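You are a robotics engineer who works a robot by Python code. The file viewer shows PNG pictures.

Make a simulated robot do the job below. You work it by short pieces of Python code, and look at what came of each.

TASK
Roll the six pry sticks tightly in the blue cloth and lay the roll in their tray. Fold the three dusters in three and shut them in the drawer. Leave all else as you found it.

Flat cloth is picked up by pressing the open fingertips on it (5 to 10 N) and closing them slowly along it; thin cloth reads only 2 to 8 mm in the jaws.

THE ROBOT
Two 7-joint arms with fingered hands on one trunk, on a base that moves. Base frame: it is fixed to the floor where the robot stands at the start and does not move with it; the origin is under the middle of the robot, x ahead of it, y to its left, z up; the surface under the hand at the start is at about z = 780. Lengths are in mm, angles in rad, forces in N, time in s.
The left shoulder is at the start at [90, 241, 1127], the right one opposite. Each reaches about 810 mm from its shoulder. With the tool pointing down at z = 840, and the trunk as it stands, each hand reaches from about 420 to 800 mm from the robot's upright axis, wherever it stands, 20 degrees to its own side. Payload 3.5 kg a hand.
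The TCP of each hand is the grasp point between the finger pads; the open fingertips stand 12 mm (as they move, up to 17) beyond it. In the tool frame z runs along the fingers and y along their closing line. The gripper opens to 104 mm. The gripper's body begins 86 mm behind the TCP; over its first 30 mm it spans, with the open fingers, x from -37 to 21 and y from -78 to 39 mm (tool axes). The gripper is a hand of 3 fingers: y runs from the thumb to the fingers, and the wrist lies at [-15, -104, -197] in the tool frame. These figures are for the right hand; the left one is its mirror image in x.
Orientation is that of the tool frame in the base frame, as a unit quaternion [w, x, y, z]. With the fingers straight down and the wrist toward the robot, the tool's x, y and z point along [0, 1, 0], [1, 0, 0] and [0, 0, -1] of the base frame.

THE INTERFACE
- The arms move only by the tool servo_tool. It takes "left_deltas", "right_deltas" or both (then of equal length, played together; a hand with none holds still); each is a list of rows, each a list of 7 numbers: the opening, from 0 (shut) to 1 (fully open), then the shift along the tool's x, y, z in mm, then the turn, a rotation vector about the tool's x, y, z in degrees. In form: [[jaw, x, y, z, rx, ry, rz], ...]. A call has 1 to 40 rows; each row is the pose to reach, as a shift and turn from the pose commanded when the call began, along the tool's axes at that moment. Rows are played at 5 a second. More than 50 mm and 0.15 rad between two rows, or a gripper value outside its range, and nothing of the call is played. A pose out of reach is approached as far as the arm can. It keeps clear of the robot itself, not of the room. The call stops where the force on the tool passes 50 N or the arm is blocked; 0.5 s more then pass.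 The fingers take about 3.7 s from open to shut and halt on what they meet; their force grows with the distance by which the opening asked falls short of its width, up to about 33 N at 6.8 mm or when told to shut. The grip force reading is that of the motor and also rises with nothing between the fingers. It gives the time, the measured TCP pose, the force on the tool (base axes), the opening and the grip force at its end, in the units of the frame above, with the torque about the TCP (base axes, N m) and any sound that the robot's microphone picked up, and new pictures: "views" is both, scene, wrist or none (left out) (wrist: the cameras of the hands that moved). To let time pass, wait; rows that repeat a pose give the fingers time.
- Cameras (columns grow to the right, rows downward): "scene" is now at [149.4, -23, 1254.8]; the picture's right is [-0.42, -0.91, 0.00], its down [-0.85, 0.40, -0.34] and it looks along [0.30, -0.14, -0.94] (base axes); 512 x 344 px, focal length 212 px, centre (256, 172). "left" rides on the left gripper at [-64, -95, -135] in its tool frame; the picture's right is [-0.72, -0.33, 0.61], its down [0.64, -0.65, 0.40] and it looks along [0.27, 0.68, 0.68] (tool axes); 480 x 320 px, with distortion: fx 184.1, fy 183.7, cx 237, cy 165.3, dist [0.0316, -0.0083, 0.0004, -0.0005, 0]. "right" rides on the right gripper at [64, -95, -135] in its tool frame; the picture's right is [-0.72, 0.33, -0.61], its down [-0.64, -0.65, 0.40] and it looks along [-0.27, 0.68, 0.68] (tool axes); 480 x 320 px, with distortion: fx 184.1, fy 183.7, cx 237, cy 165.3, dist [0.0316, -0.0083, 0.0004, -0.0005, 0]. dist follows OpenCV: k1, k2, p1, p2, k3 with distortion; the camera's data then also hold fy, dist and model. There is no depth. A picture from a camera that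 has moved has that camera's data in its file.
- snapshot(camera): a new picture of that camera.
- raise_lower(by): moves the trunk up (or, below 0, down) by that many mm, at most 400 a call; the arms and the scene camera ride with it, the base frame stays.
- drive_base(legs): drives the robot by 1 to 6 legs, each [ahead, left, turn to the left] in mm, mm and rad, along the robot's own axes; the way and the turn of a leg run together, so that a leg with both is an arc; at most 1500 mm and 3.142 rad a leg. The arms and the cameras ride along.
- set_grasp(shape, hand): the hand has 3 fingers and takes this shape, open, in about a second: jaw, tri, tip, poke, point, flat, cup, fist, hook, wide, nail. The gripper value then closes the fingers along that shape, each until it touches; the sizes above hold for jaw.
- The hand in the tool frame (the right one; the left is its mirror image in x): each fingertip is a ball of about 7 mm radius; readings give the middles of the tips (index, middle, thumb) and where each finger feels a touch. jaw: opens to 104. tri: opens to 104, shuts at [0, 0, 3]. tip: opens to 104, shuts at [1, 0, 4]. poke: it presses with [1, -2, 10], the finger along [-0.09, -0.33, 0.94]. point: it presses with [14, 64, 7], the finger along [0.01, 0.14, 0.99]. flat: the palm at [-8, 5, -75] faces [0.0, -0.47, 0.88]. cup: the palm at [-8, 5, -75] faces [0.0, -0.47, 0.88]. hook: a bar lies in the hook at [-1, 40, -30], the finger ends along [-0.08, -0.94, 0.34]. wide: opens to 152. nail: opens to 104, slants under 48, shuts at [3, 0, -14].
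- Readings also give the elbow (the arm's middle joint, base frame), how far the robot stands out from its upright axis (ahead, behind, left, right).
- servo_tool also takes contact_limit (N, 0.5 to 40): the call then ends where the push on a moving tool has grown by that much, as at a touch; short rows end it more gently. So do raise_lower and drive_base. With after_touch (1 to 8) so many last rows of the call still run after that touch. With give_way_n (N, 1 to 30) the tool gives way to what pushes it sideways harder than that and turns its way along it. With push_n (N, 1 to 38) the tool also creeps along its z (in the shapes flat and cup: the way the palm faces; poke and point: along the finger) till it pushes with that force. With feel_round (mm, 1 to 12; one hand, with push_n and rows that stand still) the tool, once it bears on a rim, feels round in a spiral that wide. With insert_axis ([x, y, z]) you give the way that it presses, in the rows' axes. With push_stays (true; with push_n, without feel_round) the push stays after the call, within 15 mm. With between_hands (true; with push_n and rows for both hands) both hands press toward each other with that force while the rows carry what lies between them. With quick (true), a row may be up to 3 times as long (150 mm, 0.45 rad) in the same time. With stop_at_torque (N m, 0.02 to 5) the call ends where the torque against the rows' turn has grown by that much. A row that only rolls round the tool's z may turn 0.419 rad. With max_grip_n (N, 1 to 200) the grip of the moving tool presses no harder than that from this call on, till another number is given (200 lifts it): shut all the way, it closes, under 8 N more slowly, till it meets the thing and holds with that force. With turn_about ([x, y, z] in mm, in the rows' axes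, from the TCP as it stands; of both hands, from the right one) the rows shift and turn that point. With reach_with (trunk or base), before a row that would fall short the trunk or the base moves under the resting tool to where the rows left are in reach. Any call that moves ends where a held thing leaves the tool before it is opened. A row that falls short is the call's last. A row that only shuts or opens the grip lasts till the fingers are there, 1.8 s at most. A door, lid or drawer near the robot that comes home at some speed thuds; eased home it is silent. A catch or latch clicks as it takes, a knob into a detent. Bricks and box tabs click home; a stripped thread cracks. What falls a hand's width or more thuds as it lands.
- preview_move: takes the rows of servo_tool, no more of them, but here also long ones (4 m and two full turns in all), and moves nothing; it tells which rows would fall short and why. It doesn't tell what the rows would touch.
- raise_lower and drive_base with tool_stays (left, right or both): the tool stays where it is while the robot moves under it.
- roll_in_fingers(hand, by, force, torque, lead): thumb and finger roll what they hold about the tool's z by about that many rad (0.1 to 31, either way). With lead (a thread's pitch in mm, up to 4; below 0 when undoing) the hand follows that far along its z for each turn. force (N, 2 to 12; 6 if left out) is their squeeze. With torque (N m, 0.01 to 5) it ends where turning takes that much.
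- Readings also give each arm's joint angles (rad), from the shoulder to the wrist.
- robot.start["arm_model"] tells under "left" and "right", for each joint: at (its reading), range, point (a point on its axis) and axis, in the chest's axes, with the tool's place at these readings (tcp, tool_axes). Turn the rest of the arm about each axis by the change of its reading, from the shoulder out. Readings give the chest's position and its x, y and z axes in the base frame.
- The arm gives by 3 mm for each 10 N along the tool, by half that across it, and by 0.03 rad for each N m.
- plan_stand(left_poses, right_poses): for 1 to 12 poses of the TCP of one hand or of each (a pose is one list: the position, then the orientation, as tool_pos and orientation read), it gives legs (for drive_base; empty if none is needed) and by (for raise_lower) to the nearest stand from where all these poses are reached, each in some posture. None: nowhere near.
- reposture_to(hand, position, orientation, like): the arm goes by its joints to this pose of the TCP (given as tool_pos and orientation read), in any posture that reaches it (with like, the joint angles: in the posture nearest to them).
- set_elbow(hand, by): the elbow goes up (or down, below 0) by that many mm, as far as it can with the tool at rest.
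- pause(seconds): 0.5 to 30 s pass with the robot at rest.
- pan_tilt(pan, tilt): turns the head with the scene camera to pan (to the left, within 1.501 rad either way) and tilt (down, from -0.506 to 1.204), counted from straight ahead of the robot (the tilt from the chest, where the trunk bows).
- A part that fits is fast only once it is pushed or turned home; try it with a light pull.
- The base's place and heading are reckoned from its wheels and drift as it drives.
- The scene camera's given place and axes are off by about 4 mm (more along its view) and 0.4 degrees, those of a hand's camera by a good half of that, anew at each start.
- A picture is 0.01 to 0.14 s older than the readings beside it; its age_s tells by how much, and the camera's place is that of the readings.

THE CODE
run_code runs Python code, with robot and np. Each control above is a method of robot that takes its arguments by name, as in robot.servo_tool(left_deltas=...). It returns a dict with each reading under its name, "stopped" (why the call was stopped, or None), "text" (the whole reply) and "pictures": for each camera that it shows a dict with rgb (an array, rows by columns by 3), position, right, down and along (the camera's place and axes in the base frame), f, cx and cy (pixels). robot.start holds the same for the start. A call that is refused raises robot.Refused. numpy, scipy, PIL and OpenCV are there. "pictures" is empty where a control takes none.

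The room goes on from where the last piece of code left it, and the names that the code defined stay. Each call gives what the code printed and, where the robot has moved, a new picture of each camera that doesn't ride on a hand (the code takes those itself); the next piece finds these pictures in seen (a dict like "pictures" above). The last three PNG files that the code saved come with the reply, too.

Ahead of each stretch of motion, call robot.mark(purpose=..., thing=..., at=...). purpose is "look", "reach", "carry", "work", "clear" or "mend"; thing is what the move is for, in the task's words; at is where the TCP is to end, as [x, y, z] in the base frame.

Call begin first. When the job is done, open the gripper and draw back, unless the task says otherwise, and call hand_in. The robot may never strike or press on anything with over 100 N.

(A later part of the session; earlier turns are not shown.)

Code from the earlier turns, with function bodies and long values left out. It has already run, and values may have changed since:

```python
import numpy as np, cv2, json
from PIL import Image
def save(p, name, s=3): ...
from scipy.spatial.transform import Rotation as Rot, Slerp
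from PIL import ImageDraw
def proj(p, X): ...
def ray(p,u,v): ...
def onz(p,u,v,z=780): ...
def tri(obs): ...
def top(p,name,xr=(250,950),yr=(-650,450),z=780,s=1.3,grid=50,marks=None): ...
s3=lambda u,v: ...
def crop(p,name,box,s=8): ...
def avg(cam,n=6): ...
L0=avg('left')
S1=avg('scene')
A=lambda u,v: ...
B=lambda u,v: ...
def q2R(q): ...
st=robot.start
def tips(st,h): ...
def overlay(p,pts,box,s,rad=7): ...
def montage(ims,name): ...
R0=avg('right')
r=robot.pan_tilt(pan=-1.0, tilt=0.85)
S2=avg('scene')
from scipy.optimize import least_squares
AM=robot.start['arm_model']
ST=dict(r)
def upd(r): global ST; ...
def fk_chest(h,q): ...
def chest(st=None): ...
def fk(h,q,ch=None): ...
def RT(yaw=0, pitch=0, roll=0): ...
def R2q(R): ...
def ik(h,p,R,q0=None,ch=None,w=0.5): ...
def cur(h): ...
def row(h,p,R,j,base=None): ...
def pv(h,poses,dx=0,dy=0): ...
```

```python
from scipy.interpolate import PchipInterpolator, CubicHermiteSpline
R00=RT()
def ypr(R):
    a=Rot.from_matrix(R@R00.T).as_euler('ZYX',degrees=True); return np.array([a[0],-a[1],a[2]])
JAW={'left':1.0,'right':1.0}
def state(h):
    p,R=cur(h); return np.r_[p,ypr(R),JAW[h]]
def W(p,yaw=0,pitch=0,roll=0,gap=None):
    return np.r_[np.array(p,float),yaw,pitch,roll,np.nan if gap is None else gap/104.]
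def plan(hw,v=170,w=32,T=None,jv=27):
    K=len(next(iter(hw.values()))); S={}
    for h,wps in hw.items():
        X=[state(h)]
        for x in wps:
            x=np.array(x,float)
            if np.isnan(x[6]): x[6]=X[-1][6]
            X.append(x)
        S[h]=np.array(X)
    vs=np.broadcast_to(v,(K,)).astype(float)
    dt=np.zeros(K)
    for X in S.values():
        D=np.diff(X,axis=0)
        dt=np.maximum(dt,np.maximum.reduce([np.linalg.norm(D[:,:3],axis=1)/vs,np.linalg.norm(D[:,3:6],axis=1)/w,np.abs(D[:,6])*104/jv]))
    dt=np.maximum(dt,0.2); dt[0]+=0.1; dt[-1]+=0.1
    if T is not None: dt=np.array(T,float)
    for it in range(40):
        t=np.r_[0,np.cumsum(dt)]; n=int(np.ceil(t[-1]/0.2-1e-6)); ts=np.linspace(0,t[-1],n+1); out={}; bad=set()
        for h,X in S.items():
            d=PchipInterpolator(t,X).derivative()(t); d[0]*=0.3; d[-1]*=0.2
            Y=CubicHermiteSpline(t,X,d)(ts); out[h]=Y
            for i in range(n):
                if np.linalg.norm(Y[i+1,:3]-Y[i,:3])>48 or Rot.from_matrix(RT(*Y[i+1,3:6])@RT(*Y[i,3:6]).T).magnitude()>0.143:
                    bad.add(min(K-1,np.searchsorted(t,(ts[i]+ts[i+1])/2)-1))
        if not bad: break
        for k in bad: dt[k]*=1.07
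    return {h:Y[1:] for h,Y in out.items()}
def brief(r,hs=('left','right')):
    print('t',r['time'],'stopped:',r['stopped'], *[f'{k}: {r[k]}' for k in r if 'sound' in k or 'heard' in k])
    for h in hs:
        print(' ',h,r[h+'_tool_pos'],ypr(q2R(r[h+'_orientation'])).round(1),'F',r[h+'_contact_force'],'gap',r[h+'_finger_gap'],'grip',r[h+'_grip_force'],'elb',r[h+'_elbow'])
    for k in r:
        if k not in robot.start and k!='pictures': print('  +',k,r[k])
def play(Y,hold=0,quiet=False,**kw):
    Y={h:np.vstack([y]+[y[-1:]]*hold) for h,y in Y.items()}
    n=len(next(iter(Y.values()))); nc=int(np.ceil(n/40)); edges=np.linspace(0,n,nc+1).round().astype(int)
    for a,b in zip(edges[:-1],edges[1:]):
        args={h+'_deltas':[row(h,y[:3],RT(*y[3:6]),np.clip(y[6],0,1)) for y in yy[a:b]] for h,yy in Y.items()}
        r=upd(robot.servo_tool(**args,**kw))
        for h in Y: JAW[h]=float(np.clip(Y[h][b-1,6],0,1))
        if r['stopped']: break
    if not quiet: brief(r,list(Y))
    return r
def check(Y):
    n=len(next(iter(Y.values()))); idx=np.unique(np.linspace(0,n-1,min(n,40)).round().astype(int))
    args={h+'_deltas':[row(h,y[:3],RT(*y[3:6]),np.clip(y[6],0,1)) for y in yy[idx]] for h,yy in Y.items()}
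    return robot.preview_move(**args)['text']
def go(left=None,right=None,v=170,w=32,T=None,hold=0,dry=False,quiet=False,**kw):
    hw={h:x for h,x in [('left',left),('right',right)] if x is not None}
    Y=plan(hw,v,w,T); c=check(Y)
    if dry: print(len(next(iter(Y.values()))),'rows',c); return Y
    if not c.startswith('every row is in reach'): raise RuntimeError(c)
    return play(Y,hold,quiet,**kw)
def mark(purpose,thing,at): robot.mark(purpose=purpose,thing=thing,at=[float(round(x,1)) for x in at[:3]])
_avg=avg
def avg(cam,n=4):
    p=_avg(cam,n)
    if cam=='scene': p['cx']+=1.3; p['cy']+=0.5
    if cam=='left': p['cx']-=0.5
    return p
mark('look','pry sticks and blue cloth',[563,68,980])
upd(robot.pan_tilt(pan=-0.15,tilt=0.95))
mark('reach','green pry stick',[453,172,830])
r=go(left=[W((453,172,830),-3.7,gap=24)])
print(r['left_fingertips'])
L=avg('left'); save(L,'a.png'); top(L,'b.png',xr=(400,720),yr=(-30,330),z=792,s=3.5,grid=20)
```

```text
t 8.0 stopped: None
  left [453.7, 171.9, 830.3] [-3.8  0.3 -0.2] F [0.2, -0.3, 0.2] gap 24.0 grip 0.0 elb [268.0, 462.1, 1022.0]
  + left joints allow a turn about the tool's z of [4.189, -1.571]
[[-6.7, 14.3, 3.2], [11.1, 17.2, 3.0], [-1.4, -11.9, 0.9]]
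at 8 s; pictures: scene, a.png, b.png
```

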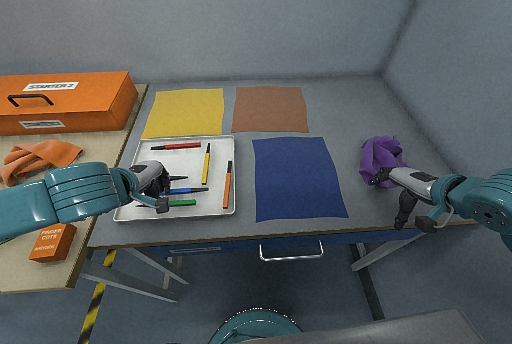

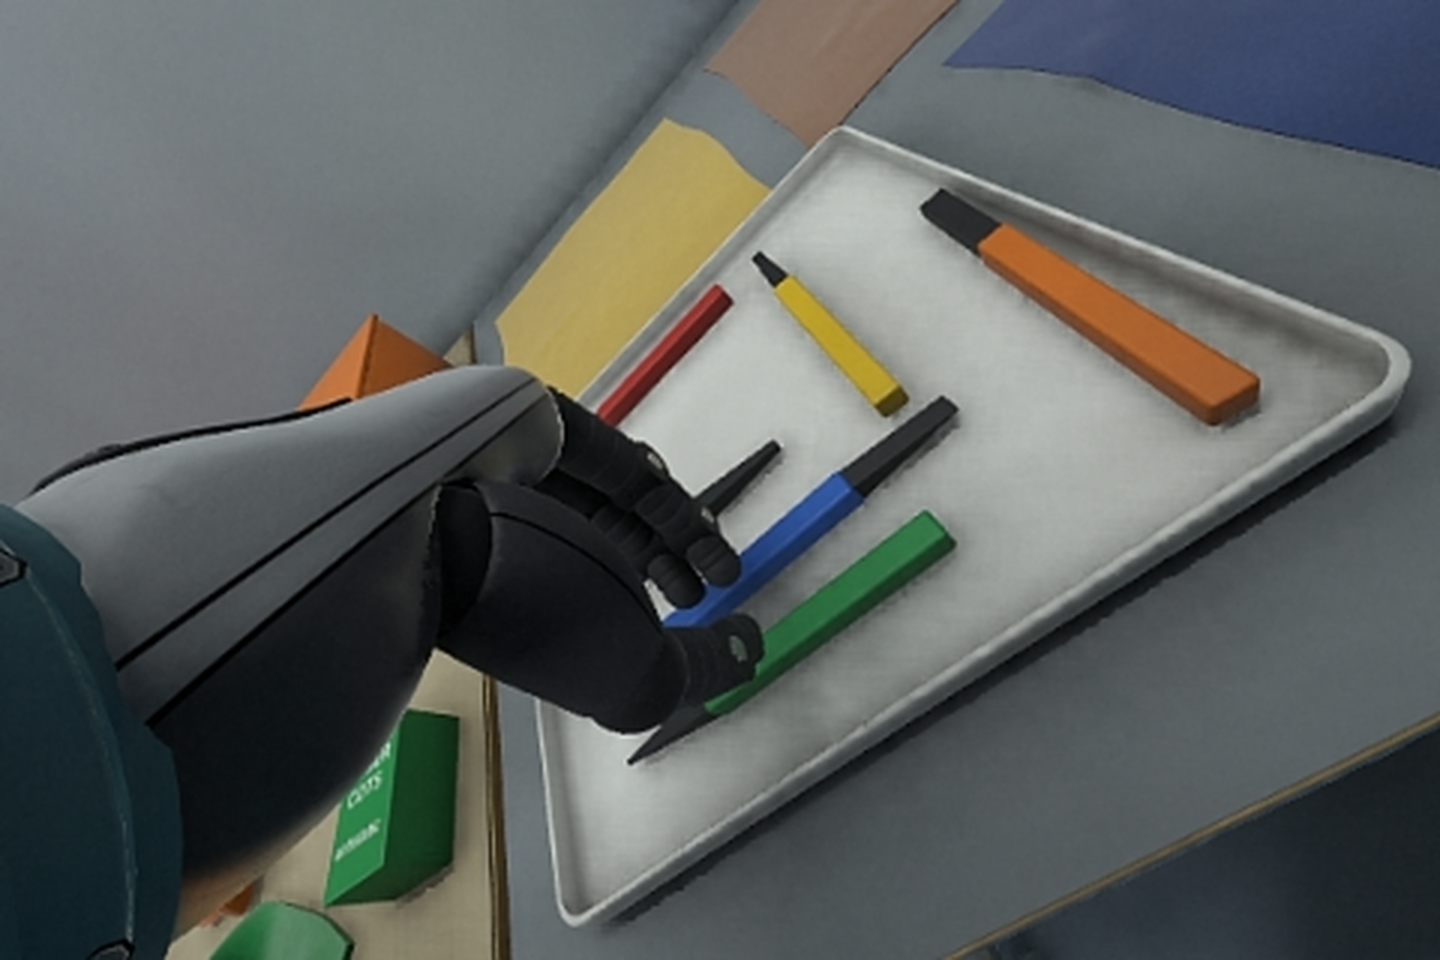

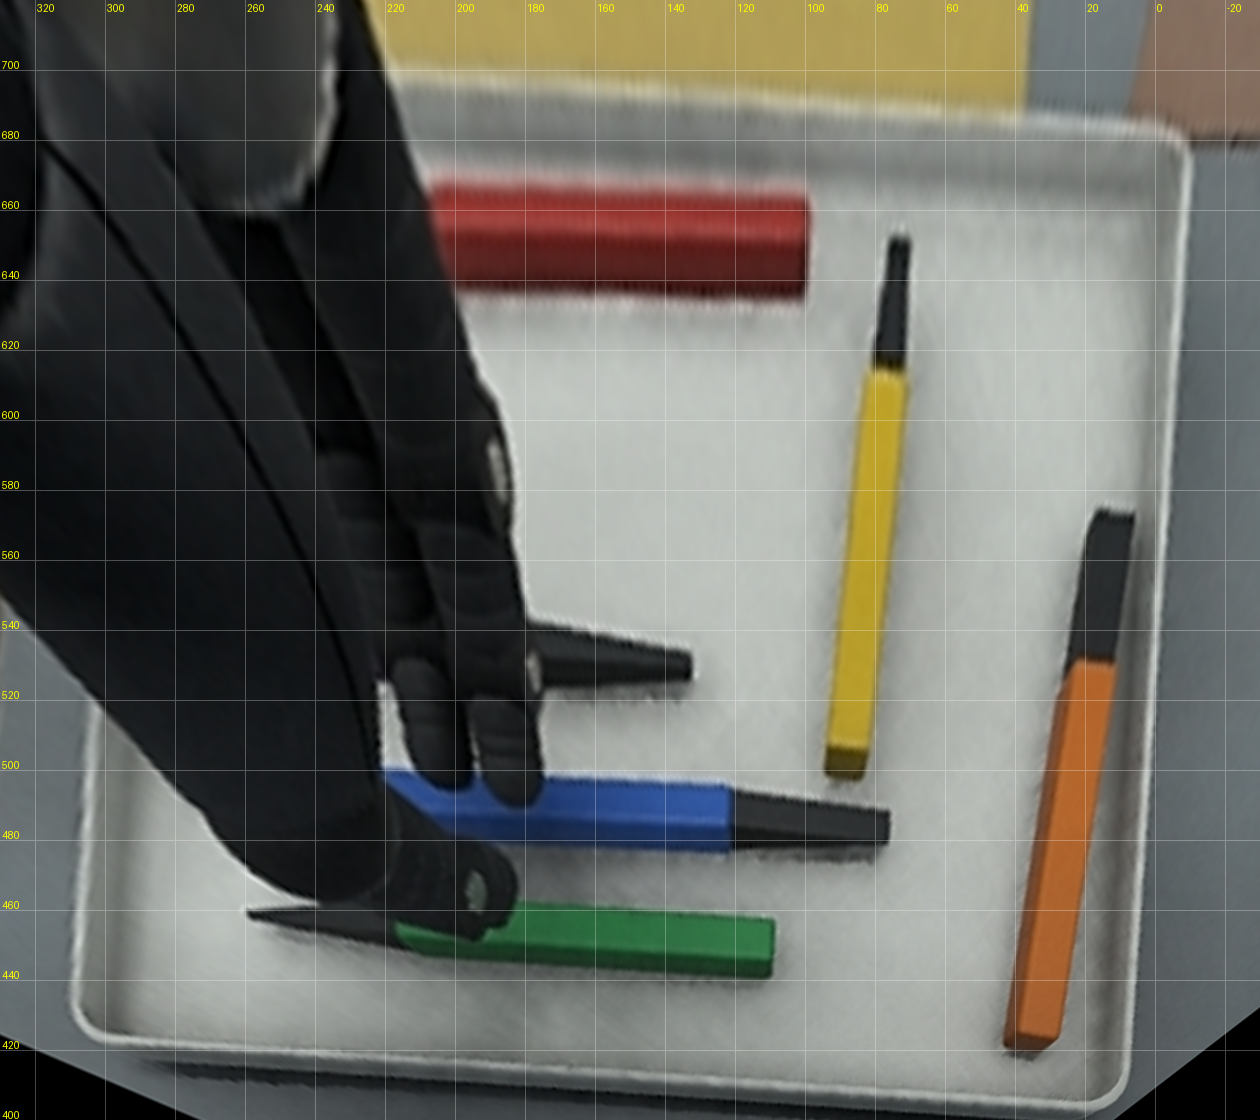

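```python
print(ST['text'])
overlay(L,tips(ST,'left'),(200,160,280,250),10).save('a.png')
L1=L
top(L1,'b.png',xr=(400,720),yr=(-30,330),z=797,s=3.5,grid=20)
top(L0,'c.png',xr=(400,720),yr=(-30,330),z=797,s=3.5,grid=20)
```

```text
time: 8.0
left_tool_pos: [453.7, 171.9, 830.3]
left_orientation: [0.003, 0.73, 0.683, 0.001]
left_contact_force: [0.2, -0.3, 0.2]
left_torque: [0.04, 0.03, 0.02]
left_finger_gap: 24.0
left_grip_force: 0.0
left_shape: jaw
left_fingertips: [[-6.7, 14.3, 3.2], [11.1, 17.2, 3.0], [-1.4, -11.9, 0.9]]
left_joint angles: [1.203, 0.913, -1.353, 2.332, 0.536, -1.456, 1.321]
left_elbow: [268.0, 462.1, 1022.0]
right_tool_pos: [366.1, -345.8, 822.2]
right_orientation: [0.0, 0.706, 0.708, 0.0]
right_contact_force: [0.2, 0.0, 0.0]
right_torque: [0.0, 0.01, 0.0]
right_finger_gap: 103.5
right_grip_force: 0.0
right_shape: jaw
right_fingertips: [[6.0, 58.4, 2.7], [-11.0, 58.9, 3.8], [0.7, -58.6, 2.0]]
right_joint angles: [-0.33, 0.834, 0.358, 2.51, 0.658, -1.328, 0.49]
right_elbow: [15.0, -471.0, 945.0]
left joints allow a turn about the tool's z of: [4.189, -1.571]
trunk travel left (down, up): [-225.0, 529.0]
robot x, y, heading: [2.1, -2.2, -0.0]
stands out: [510.0, 240.0, 530.0, 550.0]
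chest position: [70.2, -0.0, 1131.2]
chest axes: [[0.9808, 0.0, -0.1951], [0.0, 1.0, 0.0], [0.1951, 0.0, 0.9808]]
head pan, tilt: [-0.148, 0.949]
at 8 s; pictures: a.png, b.png, c.png
```

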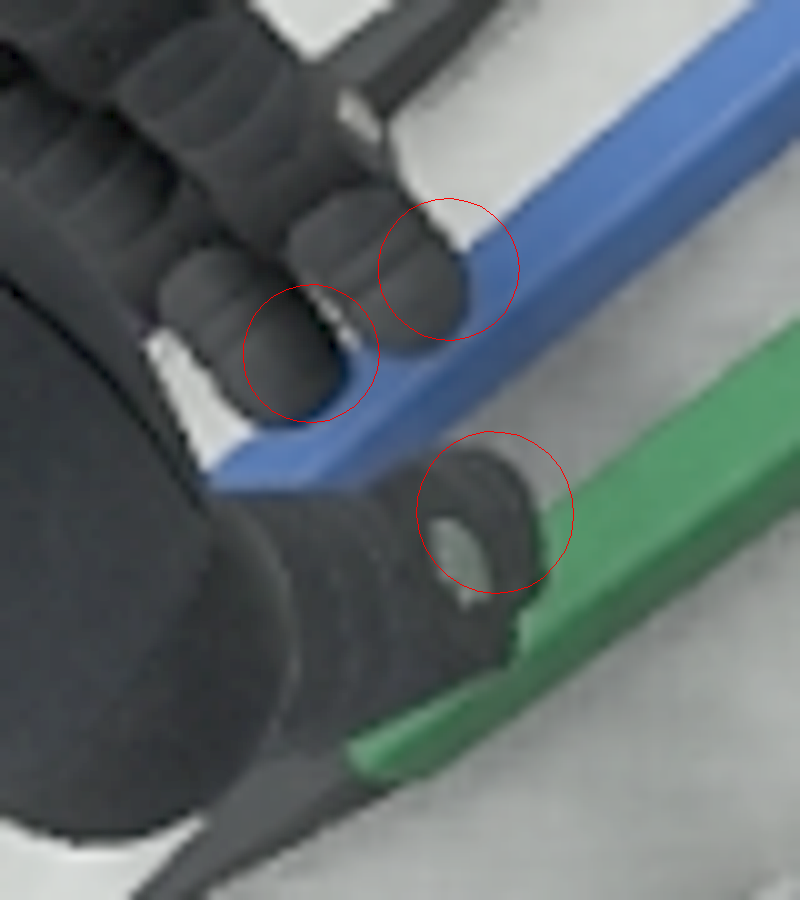

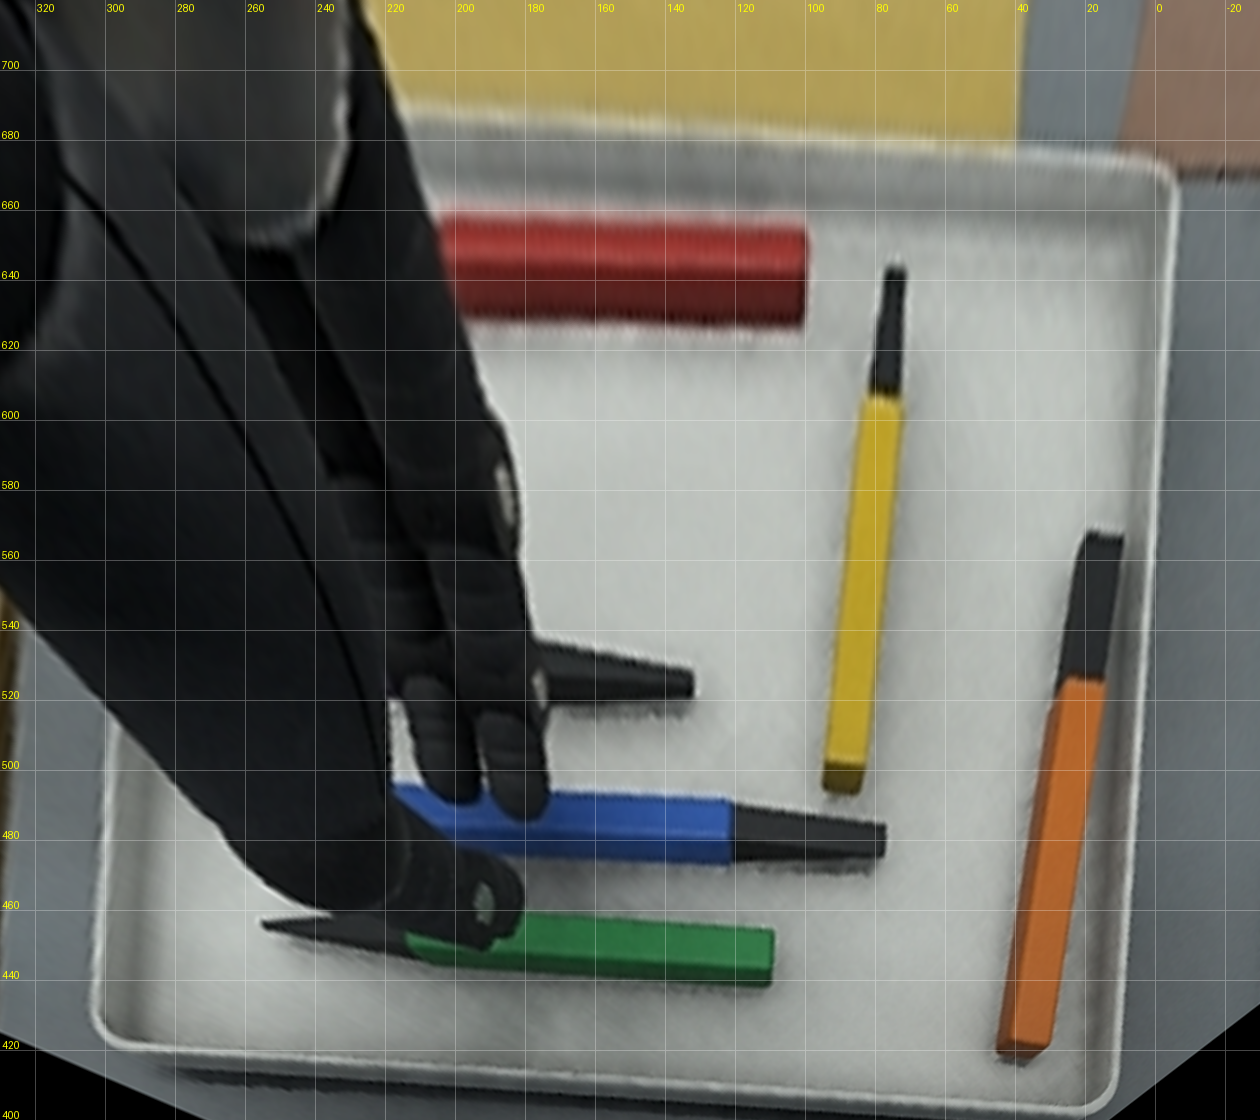

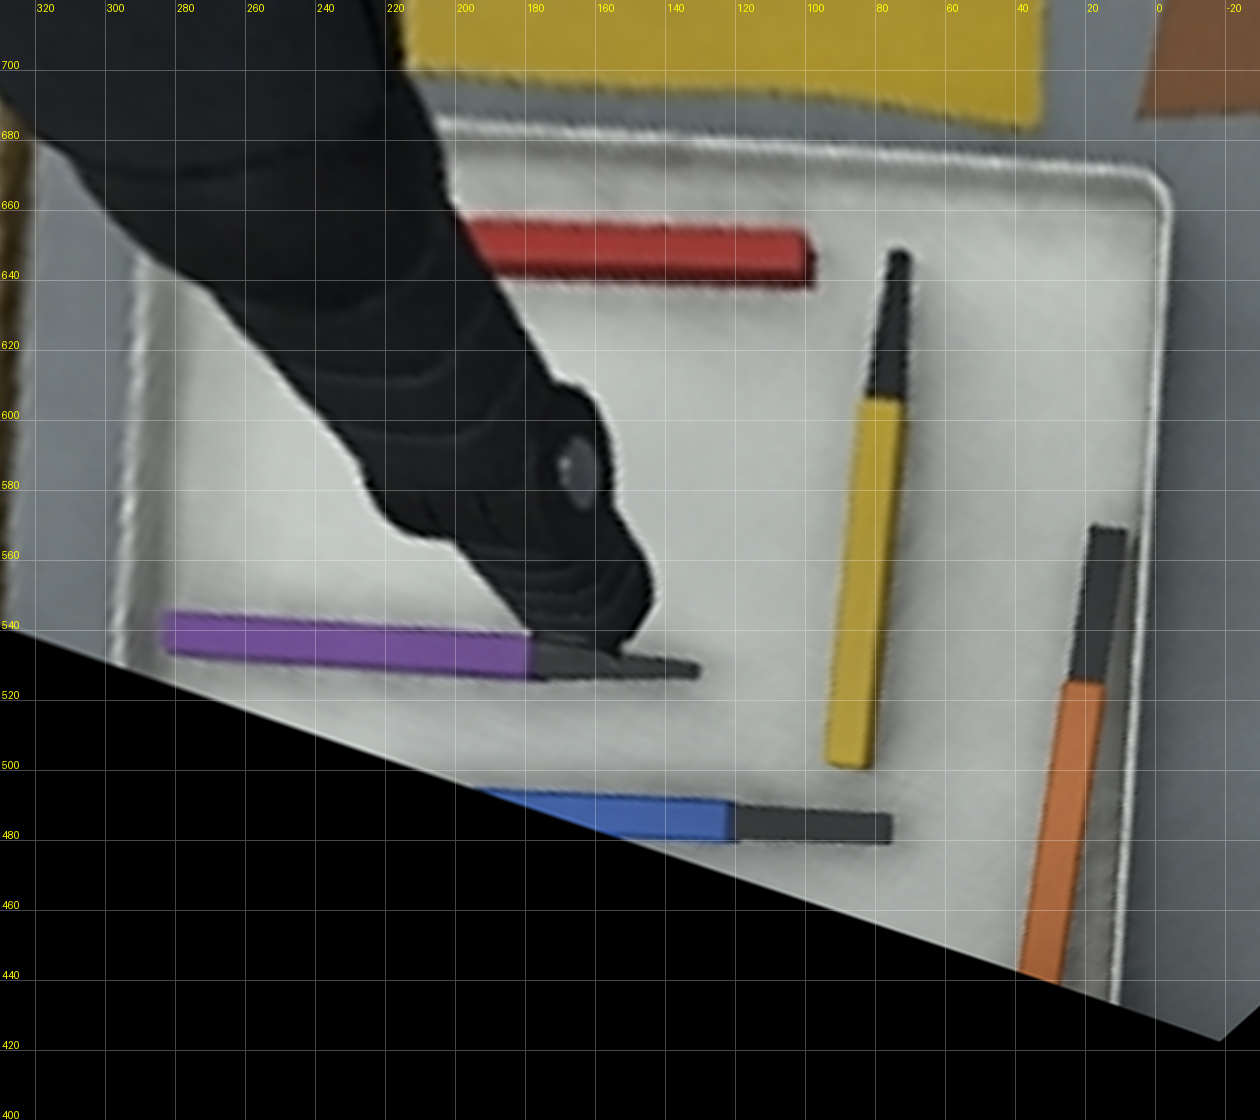

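```python
mark('reach','green pry stick',[452.5,172,796])
r=go(left=[W((452.5,172,812),-3.2,gap=32),W((452.5,172,790),-3.2,gap=32)],T=[0.8,1.2],contact_limit=3.5)
print(r['text'])
L=avg('left'); overlay(L,tips(ST,'left'),(180,140,320,270),7).save('a.png')
```

```text
t 10.1 stopped: stopped in row 8 (left hand): the force on the tool changed by as much as was asked; the commanded pose now lies on the row's line, as far along as the tool got
  left [452.1, 171.7, 804.4] [-3.3 -0.3 -0. ] F [0.0, -0.4, -0.1] gap 32.7 grip 0.1 elb [264.0, 459.0, 1009.0]
  + left joints allow a turn about the tool's z of [4.189, -1.571]
  + stopped in row 8 (left hand) the force on the tool changed by as much as was asked; the commanded pose now lies on the row's line, as far along as the tool got
time: 10.1
left_tool_pos: [452.1, 171.7, 804.4]
left_orientation: [-0.002, 0.727, 0.686, -0.002]
left_contact_force: [0.0, -0.4, -0.1]
left_torque: [0.03, -0.01, 0.02]
left_finger_gap: 32.7
left_grip_force: 0.1
left_shape: jaw
left_fingertips: [[-5.6, 22.8, 4.2], [10.4, 22.8, 3.6], [0.9, -24.6, 3.2]]
left_joint angles: [1.145, 0.899, -1.375, 2.292, 0.468, -1.422, 1.332]
left_elbow: [264.0, 459.0, 1009.0]
right_tool_pos: [366.0, -345.8, 822.2]
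right_orientation: [0.0, 0.706, 0.708, 0.0]
right_contact_force: [-0.4, 0.2, 0.0]
right_torque: [-0.01, -0.05, -0.01]
right_finger_gap: 103.5
right_grip_force: 0.0
right_shape: jaw
right_fingertips: [[6.0, 58.4, 2.7], [-11.0, 58.9, 3.8], [0.7, -58.6, 2.0]]
right_joint angles: [-0.33, 0.834, 0.358, 2.51, 0.658, -1.328, 0.49]
right_elbow: [15.0, -471.0, 945.0]
left joints allow a turn about the tool's z of: [4.189, -1.571]
trunk travel left (down, up): [-225.0, 529.0]
robot x, y, heading: [2.1, -2.2, -0.0]
stands out: [510.0, 240.0, 520.0, 550.0]
chest position: [70.1, -0.0, 1131.2]
chest axes: [[0.9808, 0.0, -0.195], [0.0, 1.0, 0.0], [0.195, 0.0, 0.9808]]
head pan, tilt: [-0.148, 0.949]
stopped in row 8 (left hand): the force on the tool changed by as much as was asked; the commanded pose now lies on the row's line, as far along as the tool got
at 10 s; pictures: scene, a.png
```

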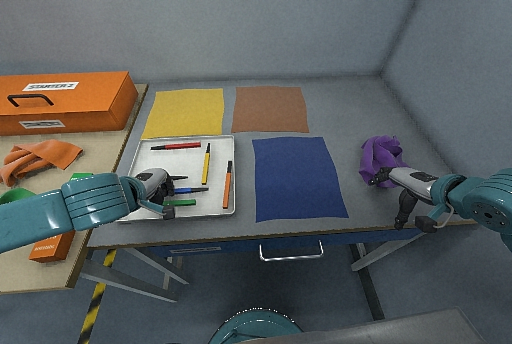

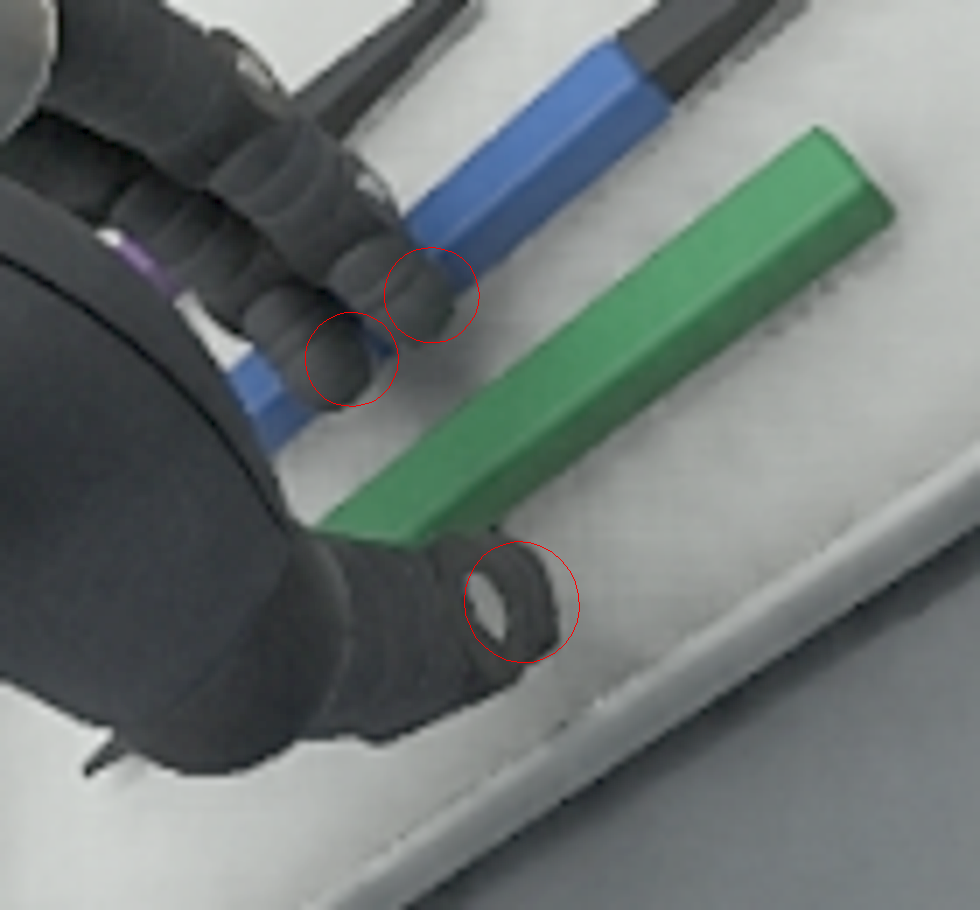

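```python
r=go(left=[W((453,172,803),-3.2,gap=25),W((453,172,792),-3.2,gap=25)],T=[0.6,1.0],contact_limit=3.5)
print(r['left_fingertips'], [ (k,r[k]) for k in r if 'touch' in k])
L=avg('left'); overlay(L,tips(ST,'left'),(180,140,320,270),7).save('a.png')
```

```text
t 11.9 stopped: stopped in row 7 (left hand): the force on the tool changed by as much as was asked; the commanded pose now lies on the row's line, as far along as the tool got
  left [452.9, 172.4, 800.4] [-3.3 -0.   0. ] F [0.0, -0.1, 0.4] gap 24.0 grip 0.0 elb [262.0, 459.0, 1007.0]
  + left joints allow a turn about the tool's z of [4.189, -1.571]
  + stopped in row 7 (left hand) the force on the tool changed by as much as was asked; the commanded pose now lies on the row's line, as far along as the tool got
[[-5.5, 18.9, 4.1], [11.5, 20.2, 5.5], [0.3, -20.3, 3.0]] []
at 12 s; pictures: scene, a.png
```

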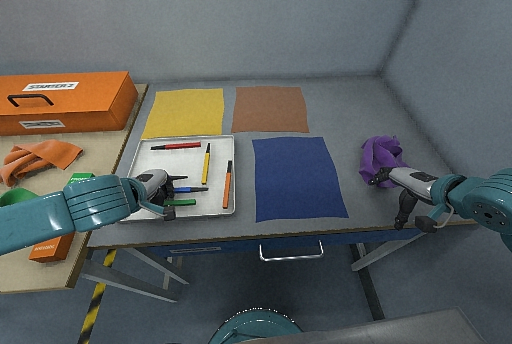

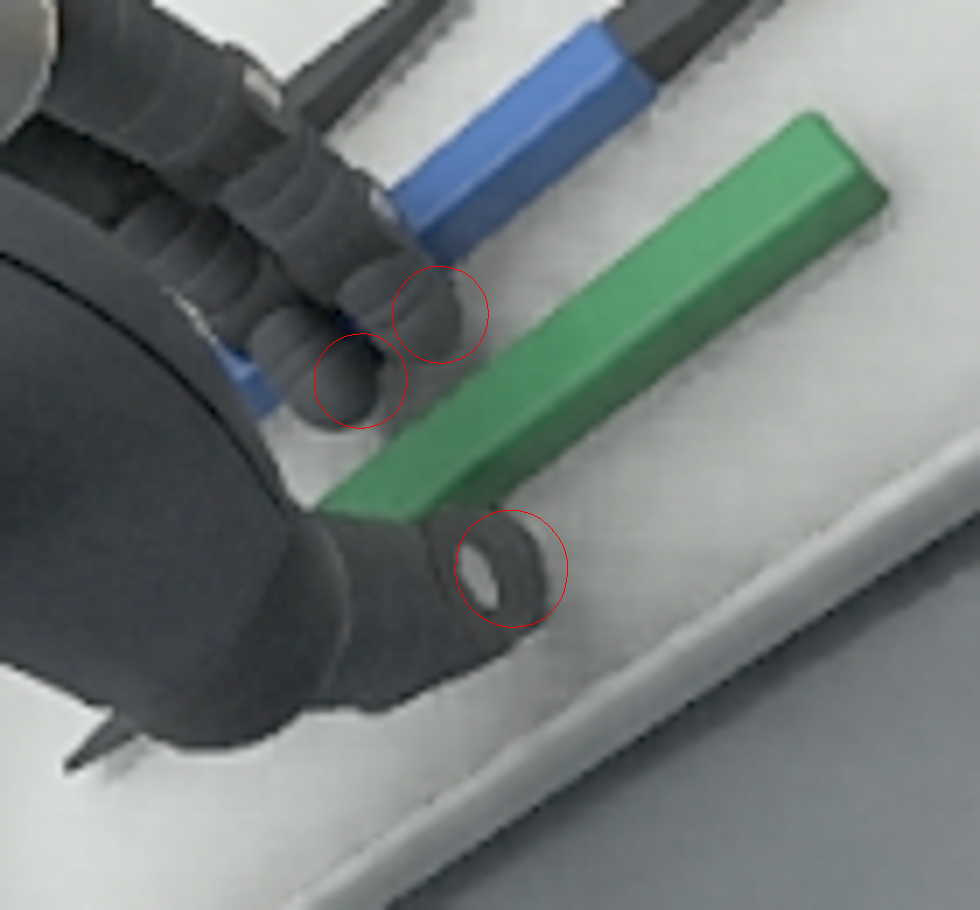

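```python
def grip(h,gap,n=1,**kw):
    r=upd(robot.servo_tool(**{h+'_deltas':[[gap/104.,0,0,0,0,0,0]]*n},**kw)); JAW[h]=gap/104.; brief(r,[h]); return r
r=grip('left',0,2,max_grip_n=8); print(r['left_fingertips'])
YAW=-5.5
cu=np.array([np.cos(np.radians(YAW)),np.sin(np.radians(YAW)),0]); cv_=np.array([-cu[1],cu[0],0])
C0=np.array([367.,-153.5,0])
def CP(u,v,z): return C0+u*cu+v*cv_+[0,0,z]
if r['left_finger_gap']>6:
    tgt=CP(85.5,-12,815)
    mark('carry','green pry stick',tgt)
    r=go(left=[W((453,165,830),-3.2),W((452,0,848),-4),W(tgt+[0,8,16],YAW),W(tgt,YAW)],v=[80,200,200,80])
    L=avg('left'); save(L,'a.png'); top(L,'b.png',xr=(330,670),yr=(-320,-10),z=783,s=3.2,grid=20)
```

```text
t 13.4 stopped: None
  left [452.7, 172.4, 800.1] [-3.3 -0.2 -0. ] F [0.3, -0.3, 0.3] gap 8.4 grip 7.7 elb [262.0, 459.0, 1007.0]
  + left_mean force [0.32, -0.2, 0.31]
  + left_touch [[-5.4, 3.4, 3.1], [11.7, 4.7, 3.9], [-0.3, -7.4, 4.6]]
  + right_mean force [-0.69, 0.0, -0.41]
  + left joints allow a turn about the tool's z of [4.189, -1.571]
[[-6.5, 9.1, 4.2], [11.0, 11.1, 4.2], [-0.6, -13.4, 3.1]]
t 16.5 stopped: None
  left [452.3, -173.3, 814.1] [-5.5  0.2  0.3] F [0.0, 0.2, 0.5] gap 8.1 grip 8.4 elb [348.0, 131.0, 1013.0]
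  + left_touch [[-6.2, 4.3, 3.7], [12.7, 5.3, 3.9], [-0.1, -8.1, 4.2]]
  + left joints allow a turn about the tool's z of [2.094, -0.349]
at 16 s; pictures: scene, a.png, b.png
```

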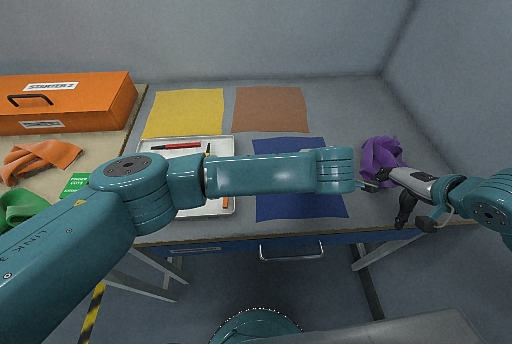

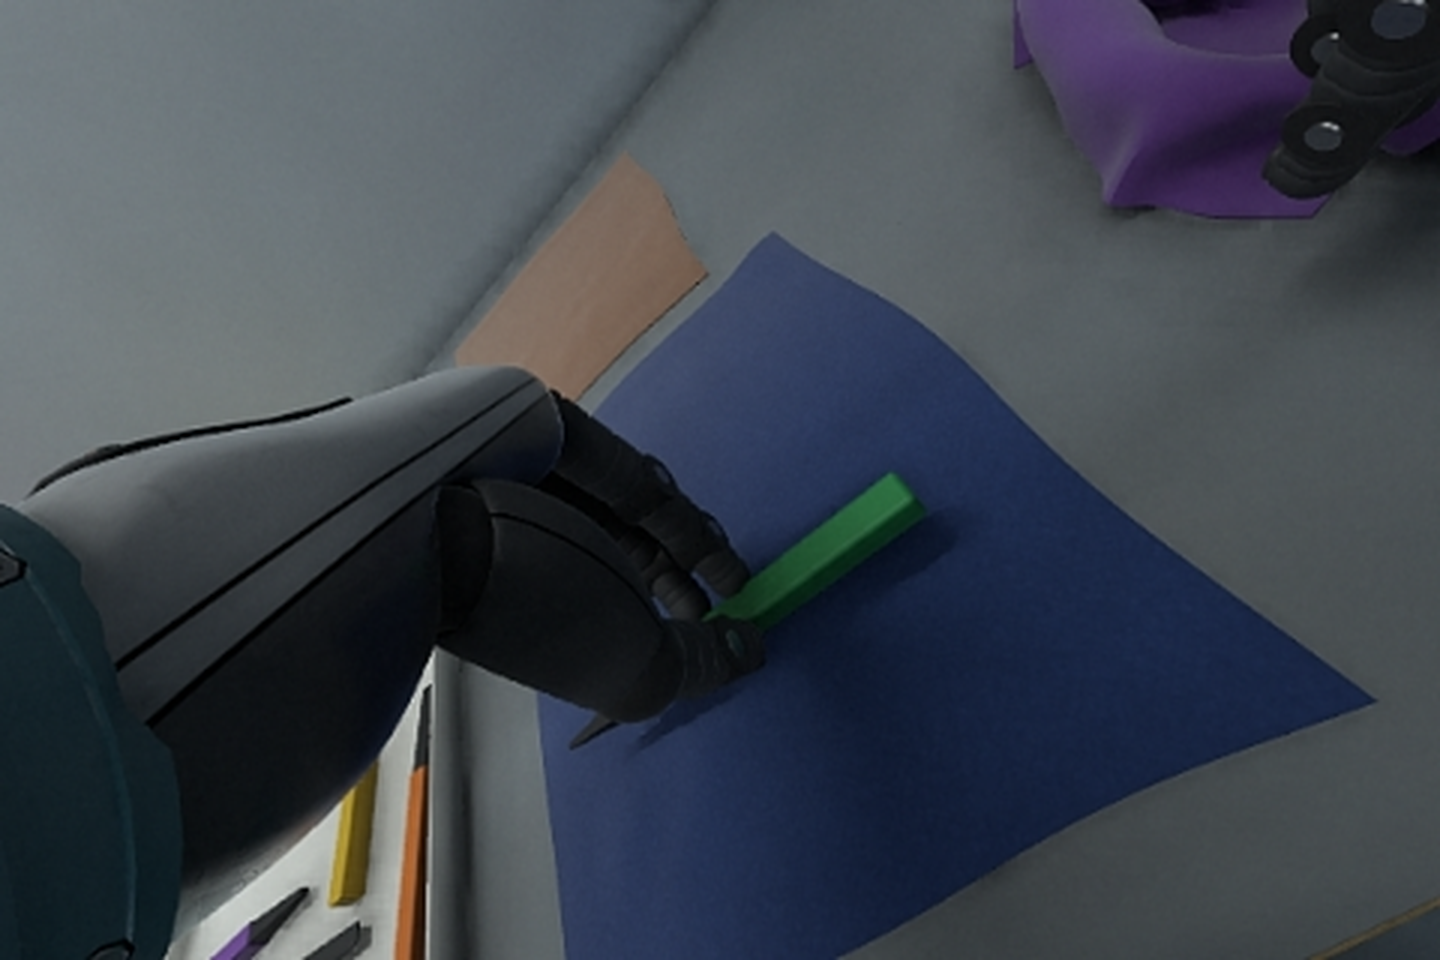

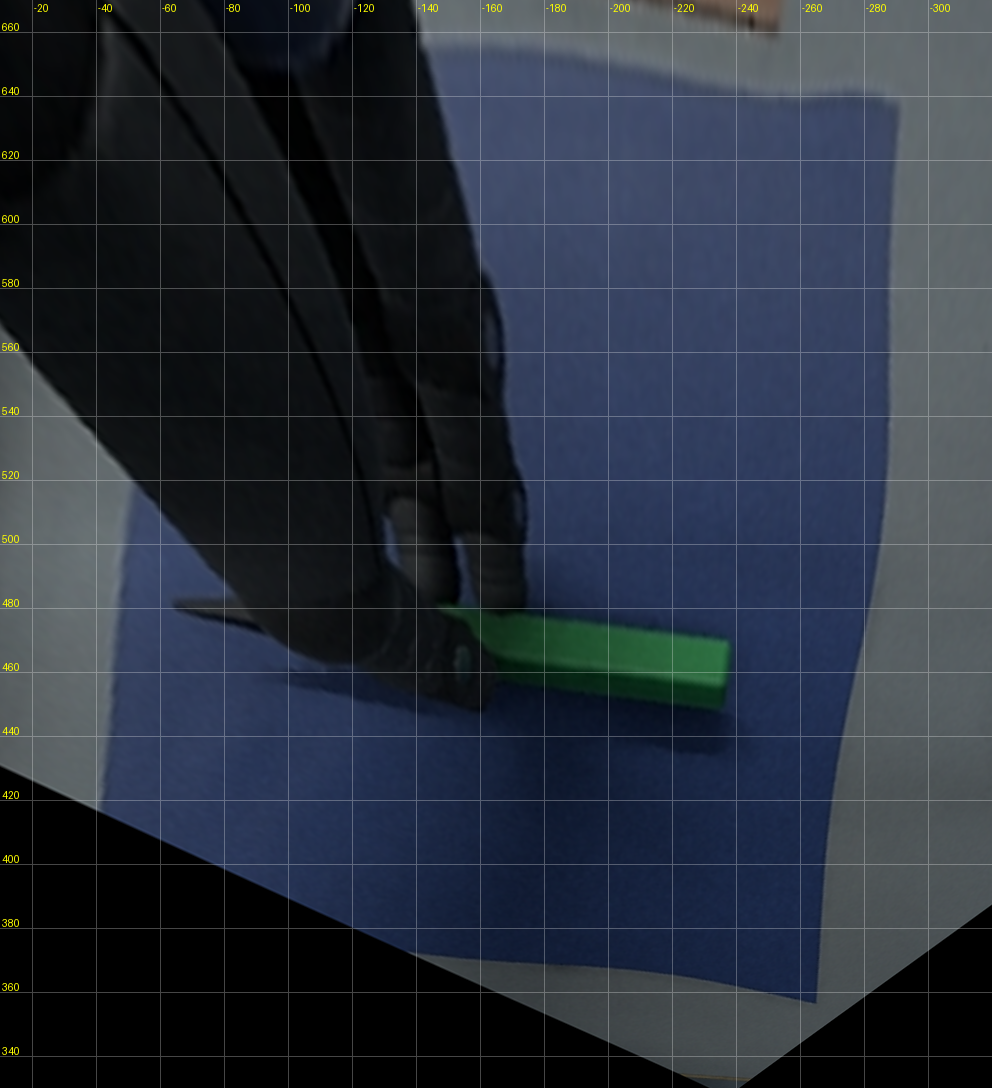

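```python
tgt=CP(85.5,-11,790)
mark('carry','green pry stick',[tgt[0],tgt[1],796])
r=go(left=[W(tgt,YAW)],T=[1.4],contact_limit=3.5)
zc=r['left_tool_pos'][2]
mark('clear','green pry stick',[tgt[0],tgt[1],830])
r=grip('left',20); print(r['left_fingertips'])
p=cur('left')[0]
mark('reach','blue pry stick',[488.5,163,818])
r=go(left=[W(p+[0,2,28],YAW),W((470,0,845),-4,gap=23),W((487,155,832),-2.5),W((488.5,163,818),-2.5)],v=[80,200,200,80])
print(r['left_fingertips'])
L=avg('left'); top(L,'a.png',xr=(400,720),yr=(-30,330),z=797,s=3,grid=20,marks=tips(ST,'left'))
S=avg('scene'); top(S,'b.png',xr=(330,670),yr=(-320,-10),z=793,s=3,grid=20)
```

```text
t 18.3 stopped: stopped in row 7 (left hand): the force on the tool changed by as much as was asked; the commanded pose now lies on the row's line, as far along as the tool got
  left [451.8, -173.1, 796.6] [-5.5  0.2  0.2] F [0.4, 0.0, 1.1] gap 7.5 grip 7.7 elb [344.0, 131.0, 1004.0]
  + left_touch [[-6.3, 4.8, 4.5], [11.2, 5.1, 4.5], [0.6, -8.0, 4.0]]
  + left joints allow a turn about the tool's z of [2.094, -0.349]
  + stopped in row 7 (left hand) the force on the tool changed by as much as was asked; the commanded pose now lies on the row's line, as far along as the tool got
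t 19.5 stopped: None
  left [452.0, -173.0, 796.2] [-5.5  0.2  0.2] F [-0.1, -0.2, 0.0] gap 18.9 grip 0.0 elb [344.0, 131.0, 1004.0]
  + left_mean force [0.14, 0.04, 0.61]
  + right_mean force [-0.43, -0.05, -0.33]
  + left joints allow a turn about the tool's z of [2.094, -0.349]
[[-6.1, 16.7, 4.2], [12.0, 16.1, 4.5], [0.1, -18.1, 2.5]]
t 22.6 stopped: None
  left [486.2, 164.0, 816.8] [-2.3 -0.3 -0. ] F [0.1, -0.3, 0.0] gap 21.6 grip 0.1 elb [290.0, 447.0, 1031.0]
  + left joints allow a turn about the tool's z of [4.014, -1.745]
[[-6.7, 18.1, 5.0], [10.9, 18.5, 4.7], [0.6, -19.4, 3.4]]
Traceback (most recent call last):
  File "code14", line 12, in <module>
    L=avg('left'); top(L,'a.png',xr=(400,720),yr=(-30,330),z=797,s=3,grid=20,marks=tips(ST,'left'))
                   ~~~^^^^^^^^^^^^^^^^^^^^^^^^^^^^^^^^^^^^^^^^^^^^^^^^^^^^^^^^^^^^^^^^^^^^^^^^^^^^^
  File "code2", line 44, in top
    for m in (marks or []):
              ^^^^^^^^^^^
ValueError: The truth value of an array with more than one element is ambiguous. Use a.any() or a.all()
at 23 s; pictures: scene
```

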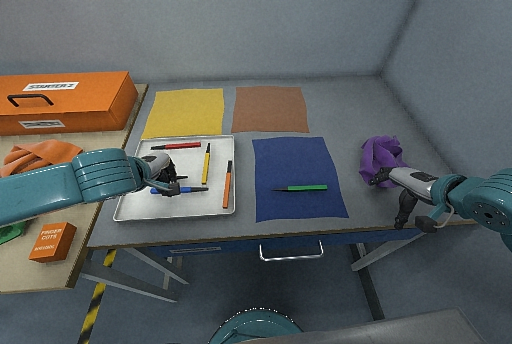

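```python
top(L,'a.png',xr=(400,720),yr=(-30,330),z=797,s=3,grid=20,marks=list(tips(ST,'left')))
S=avg('scene'); top(S,'b.png',xr=(330,670),yr=(-320,-10),z=793,s=3,grid=20)
```

```text
at 23 s; pictures: a.png, b.png
```

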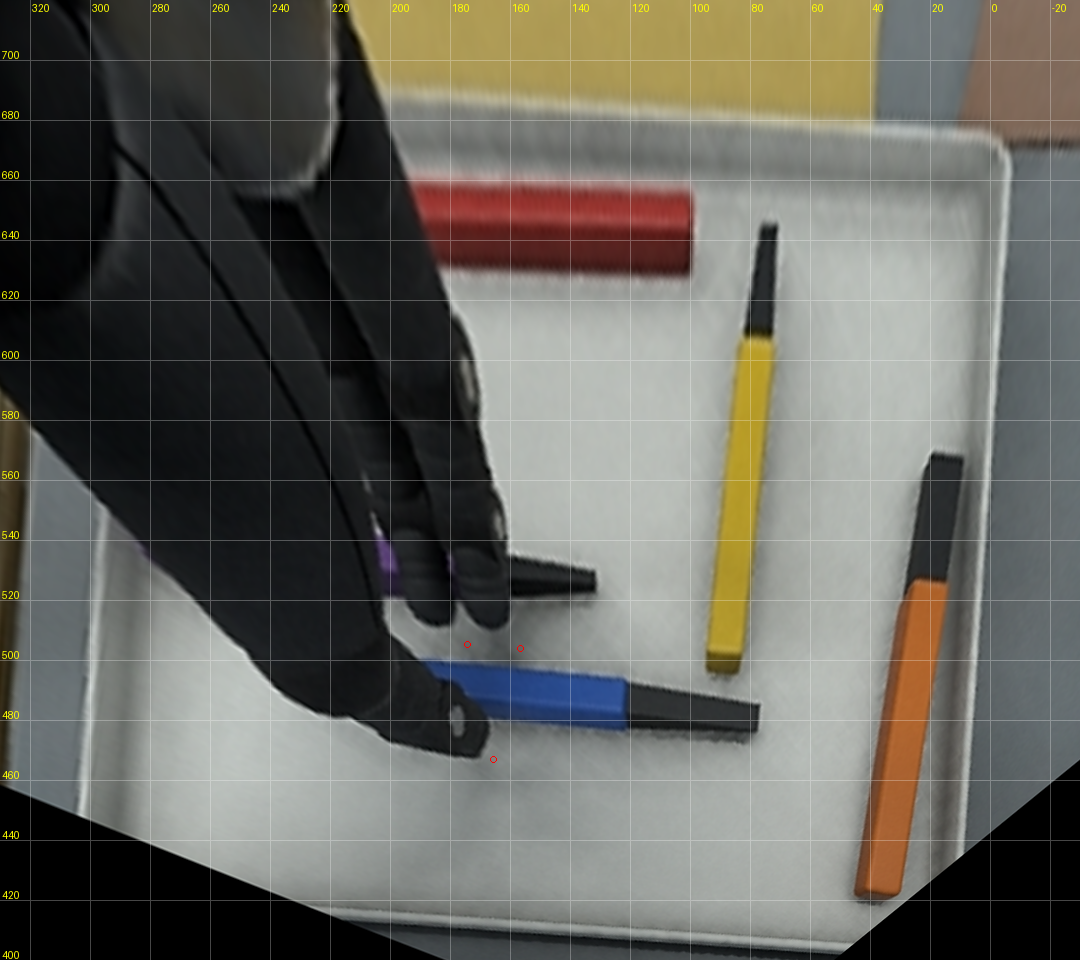

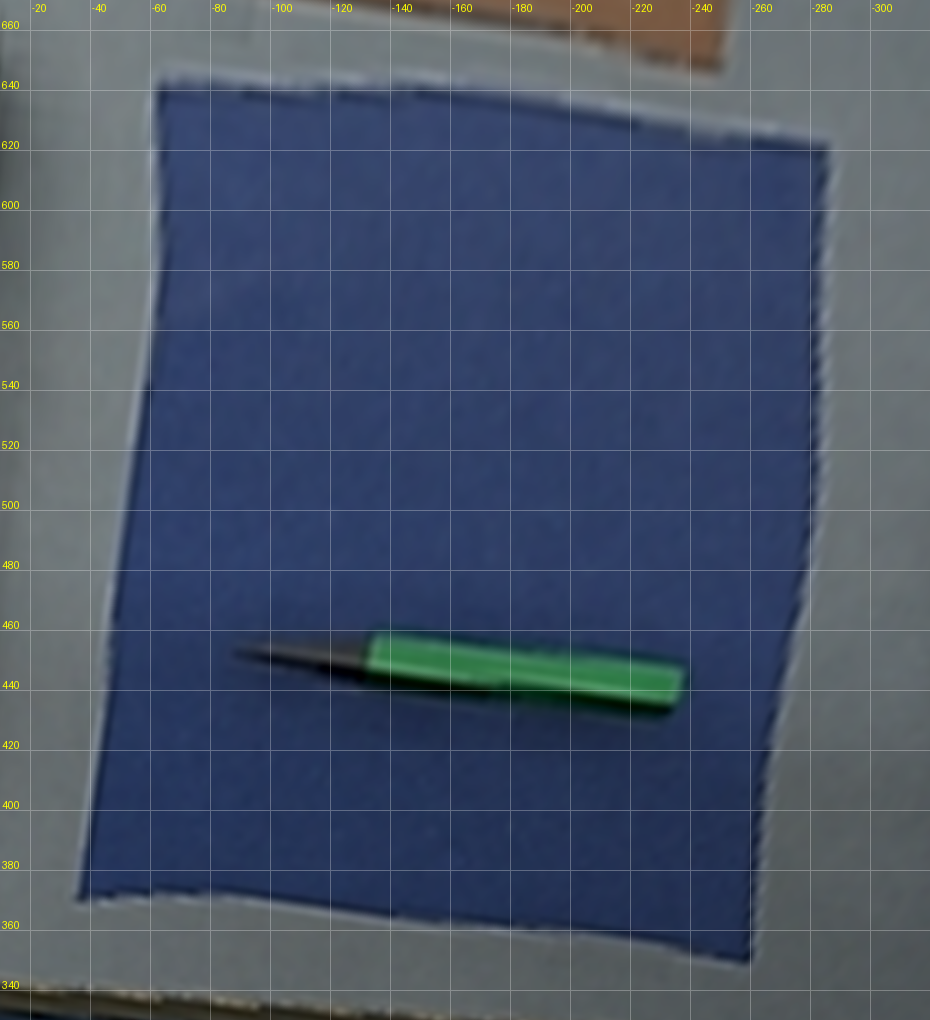

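```python
mark('reach','blue pry stick',[492.5,163,800.3])
r=go(left=[W((492.5,163,810),-5),W((492.5,163,800.3),-5)],T=[0.5,0.6])
r=grip('left',0,1,max_grip_n=8)
if r['left_finger_gap']>6:
    tgt=CP(98.7,12,807)
    mark('carry','blue pry stick',tgt)
    r=go(left=[W((491,157,830),-5),W((478,0,848),-5),W(tgt+[0,8,20],YAW),W(tgt,YAW)],v=[80,200,200,60],hold=1)
    L=avg('left'); crop(L,'a.png',(160,120,360,280),6); top(L,'b.png',xr=(400,520),yr=(-280,-40),z=804,s=5,grid=10,marks=list(tips(ST,'left')))
    Rr=avg('right'); crop(Rr,'c.png',(0,0,200,140),6)
```

```text
t 24.1 stopped: None
  left [493.1, 162.1, 800.1] [-4.9  0.2 -0.1] F [0.2, -0.4, 0.0] gap 21.6 grip 0.0 elb [288.0, 446.0, 1025.0]
  + left joints allow a turn about the tool's z of [3.84, -1.92]
t 25.5 stopped: None
  left [493.2, 162.2, 800.2] [-4.9  0.2 -0.1] F [0.0, -0.2, -0.1] gap 8.4 grip 7.9 elb [288.0, 446.0, 1025.0]
  + left_mean force [0.14, -0.3, 0.09]
  + left_touch [[-6.2, 7.6, 3.9], [11.2, 6.8, 3.6], [0.6, -4.4, 2.8]]
  + right_mean force [0.72, -0.16, -0.76]
  + left joints allow a turn about the tool's z of [3.84, -1.92]
t 28.5 stopped: None
  left [465.7, -151.1, 807.5] [-5.4 -0.1 -0.4] F [-0.1, 0.0, 0.0] gap 7.8 grip 8.0 elb [355.0, 155.0, 1007.0]
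  + left_touch [[-5.7, 6.7, 4.0], [10.8, 7.4, 3.5], [-0.7, -5.6, 4.4]]
  + left joints allow a turn about the tool's z of [2.269, -0.524]
at 29 s; pictures: scene, a.png, b.png, c.png
```

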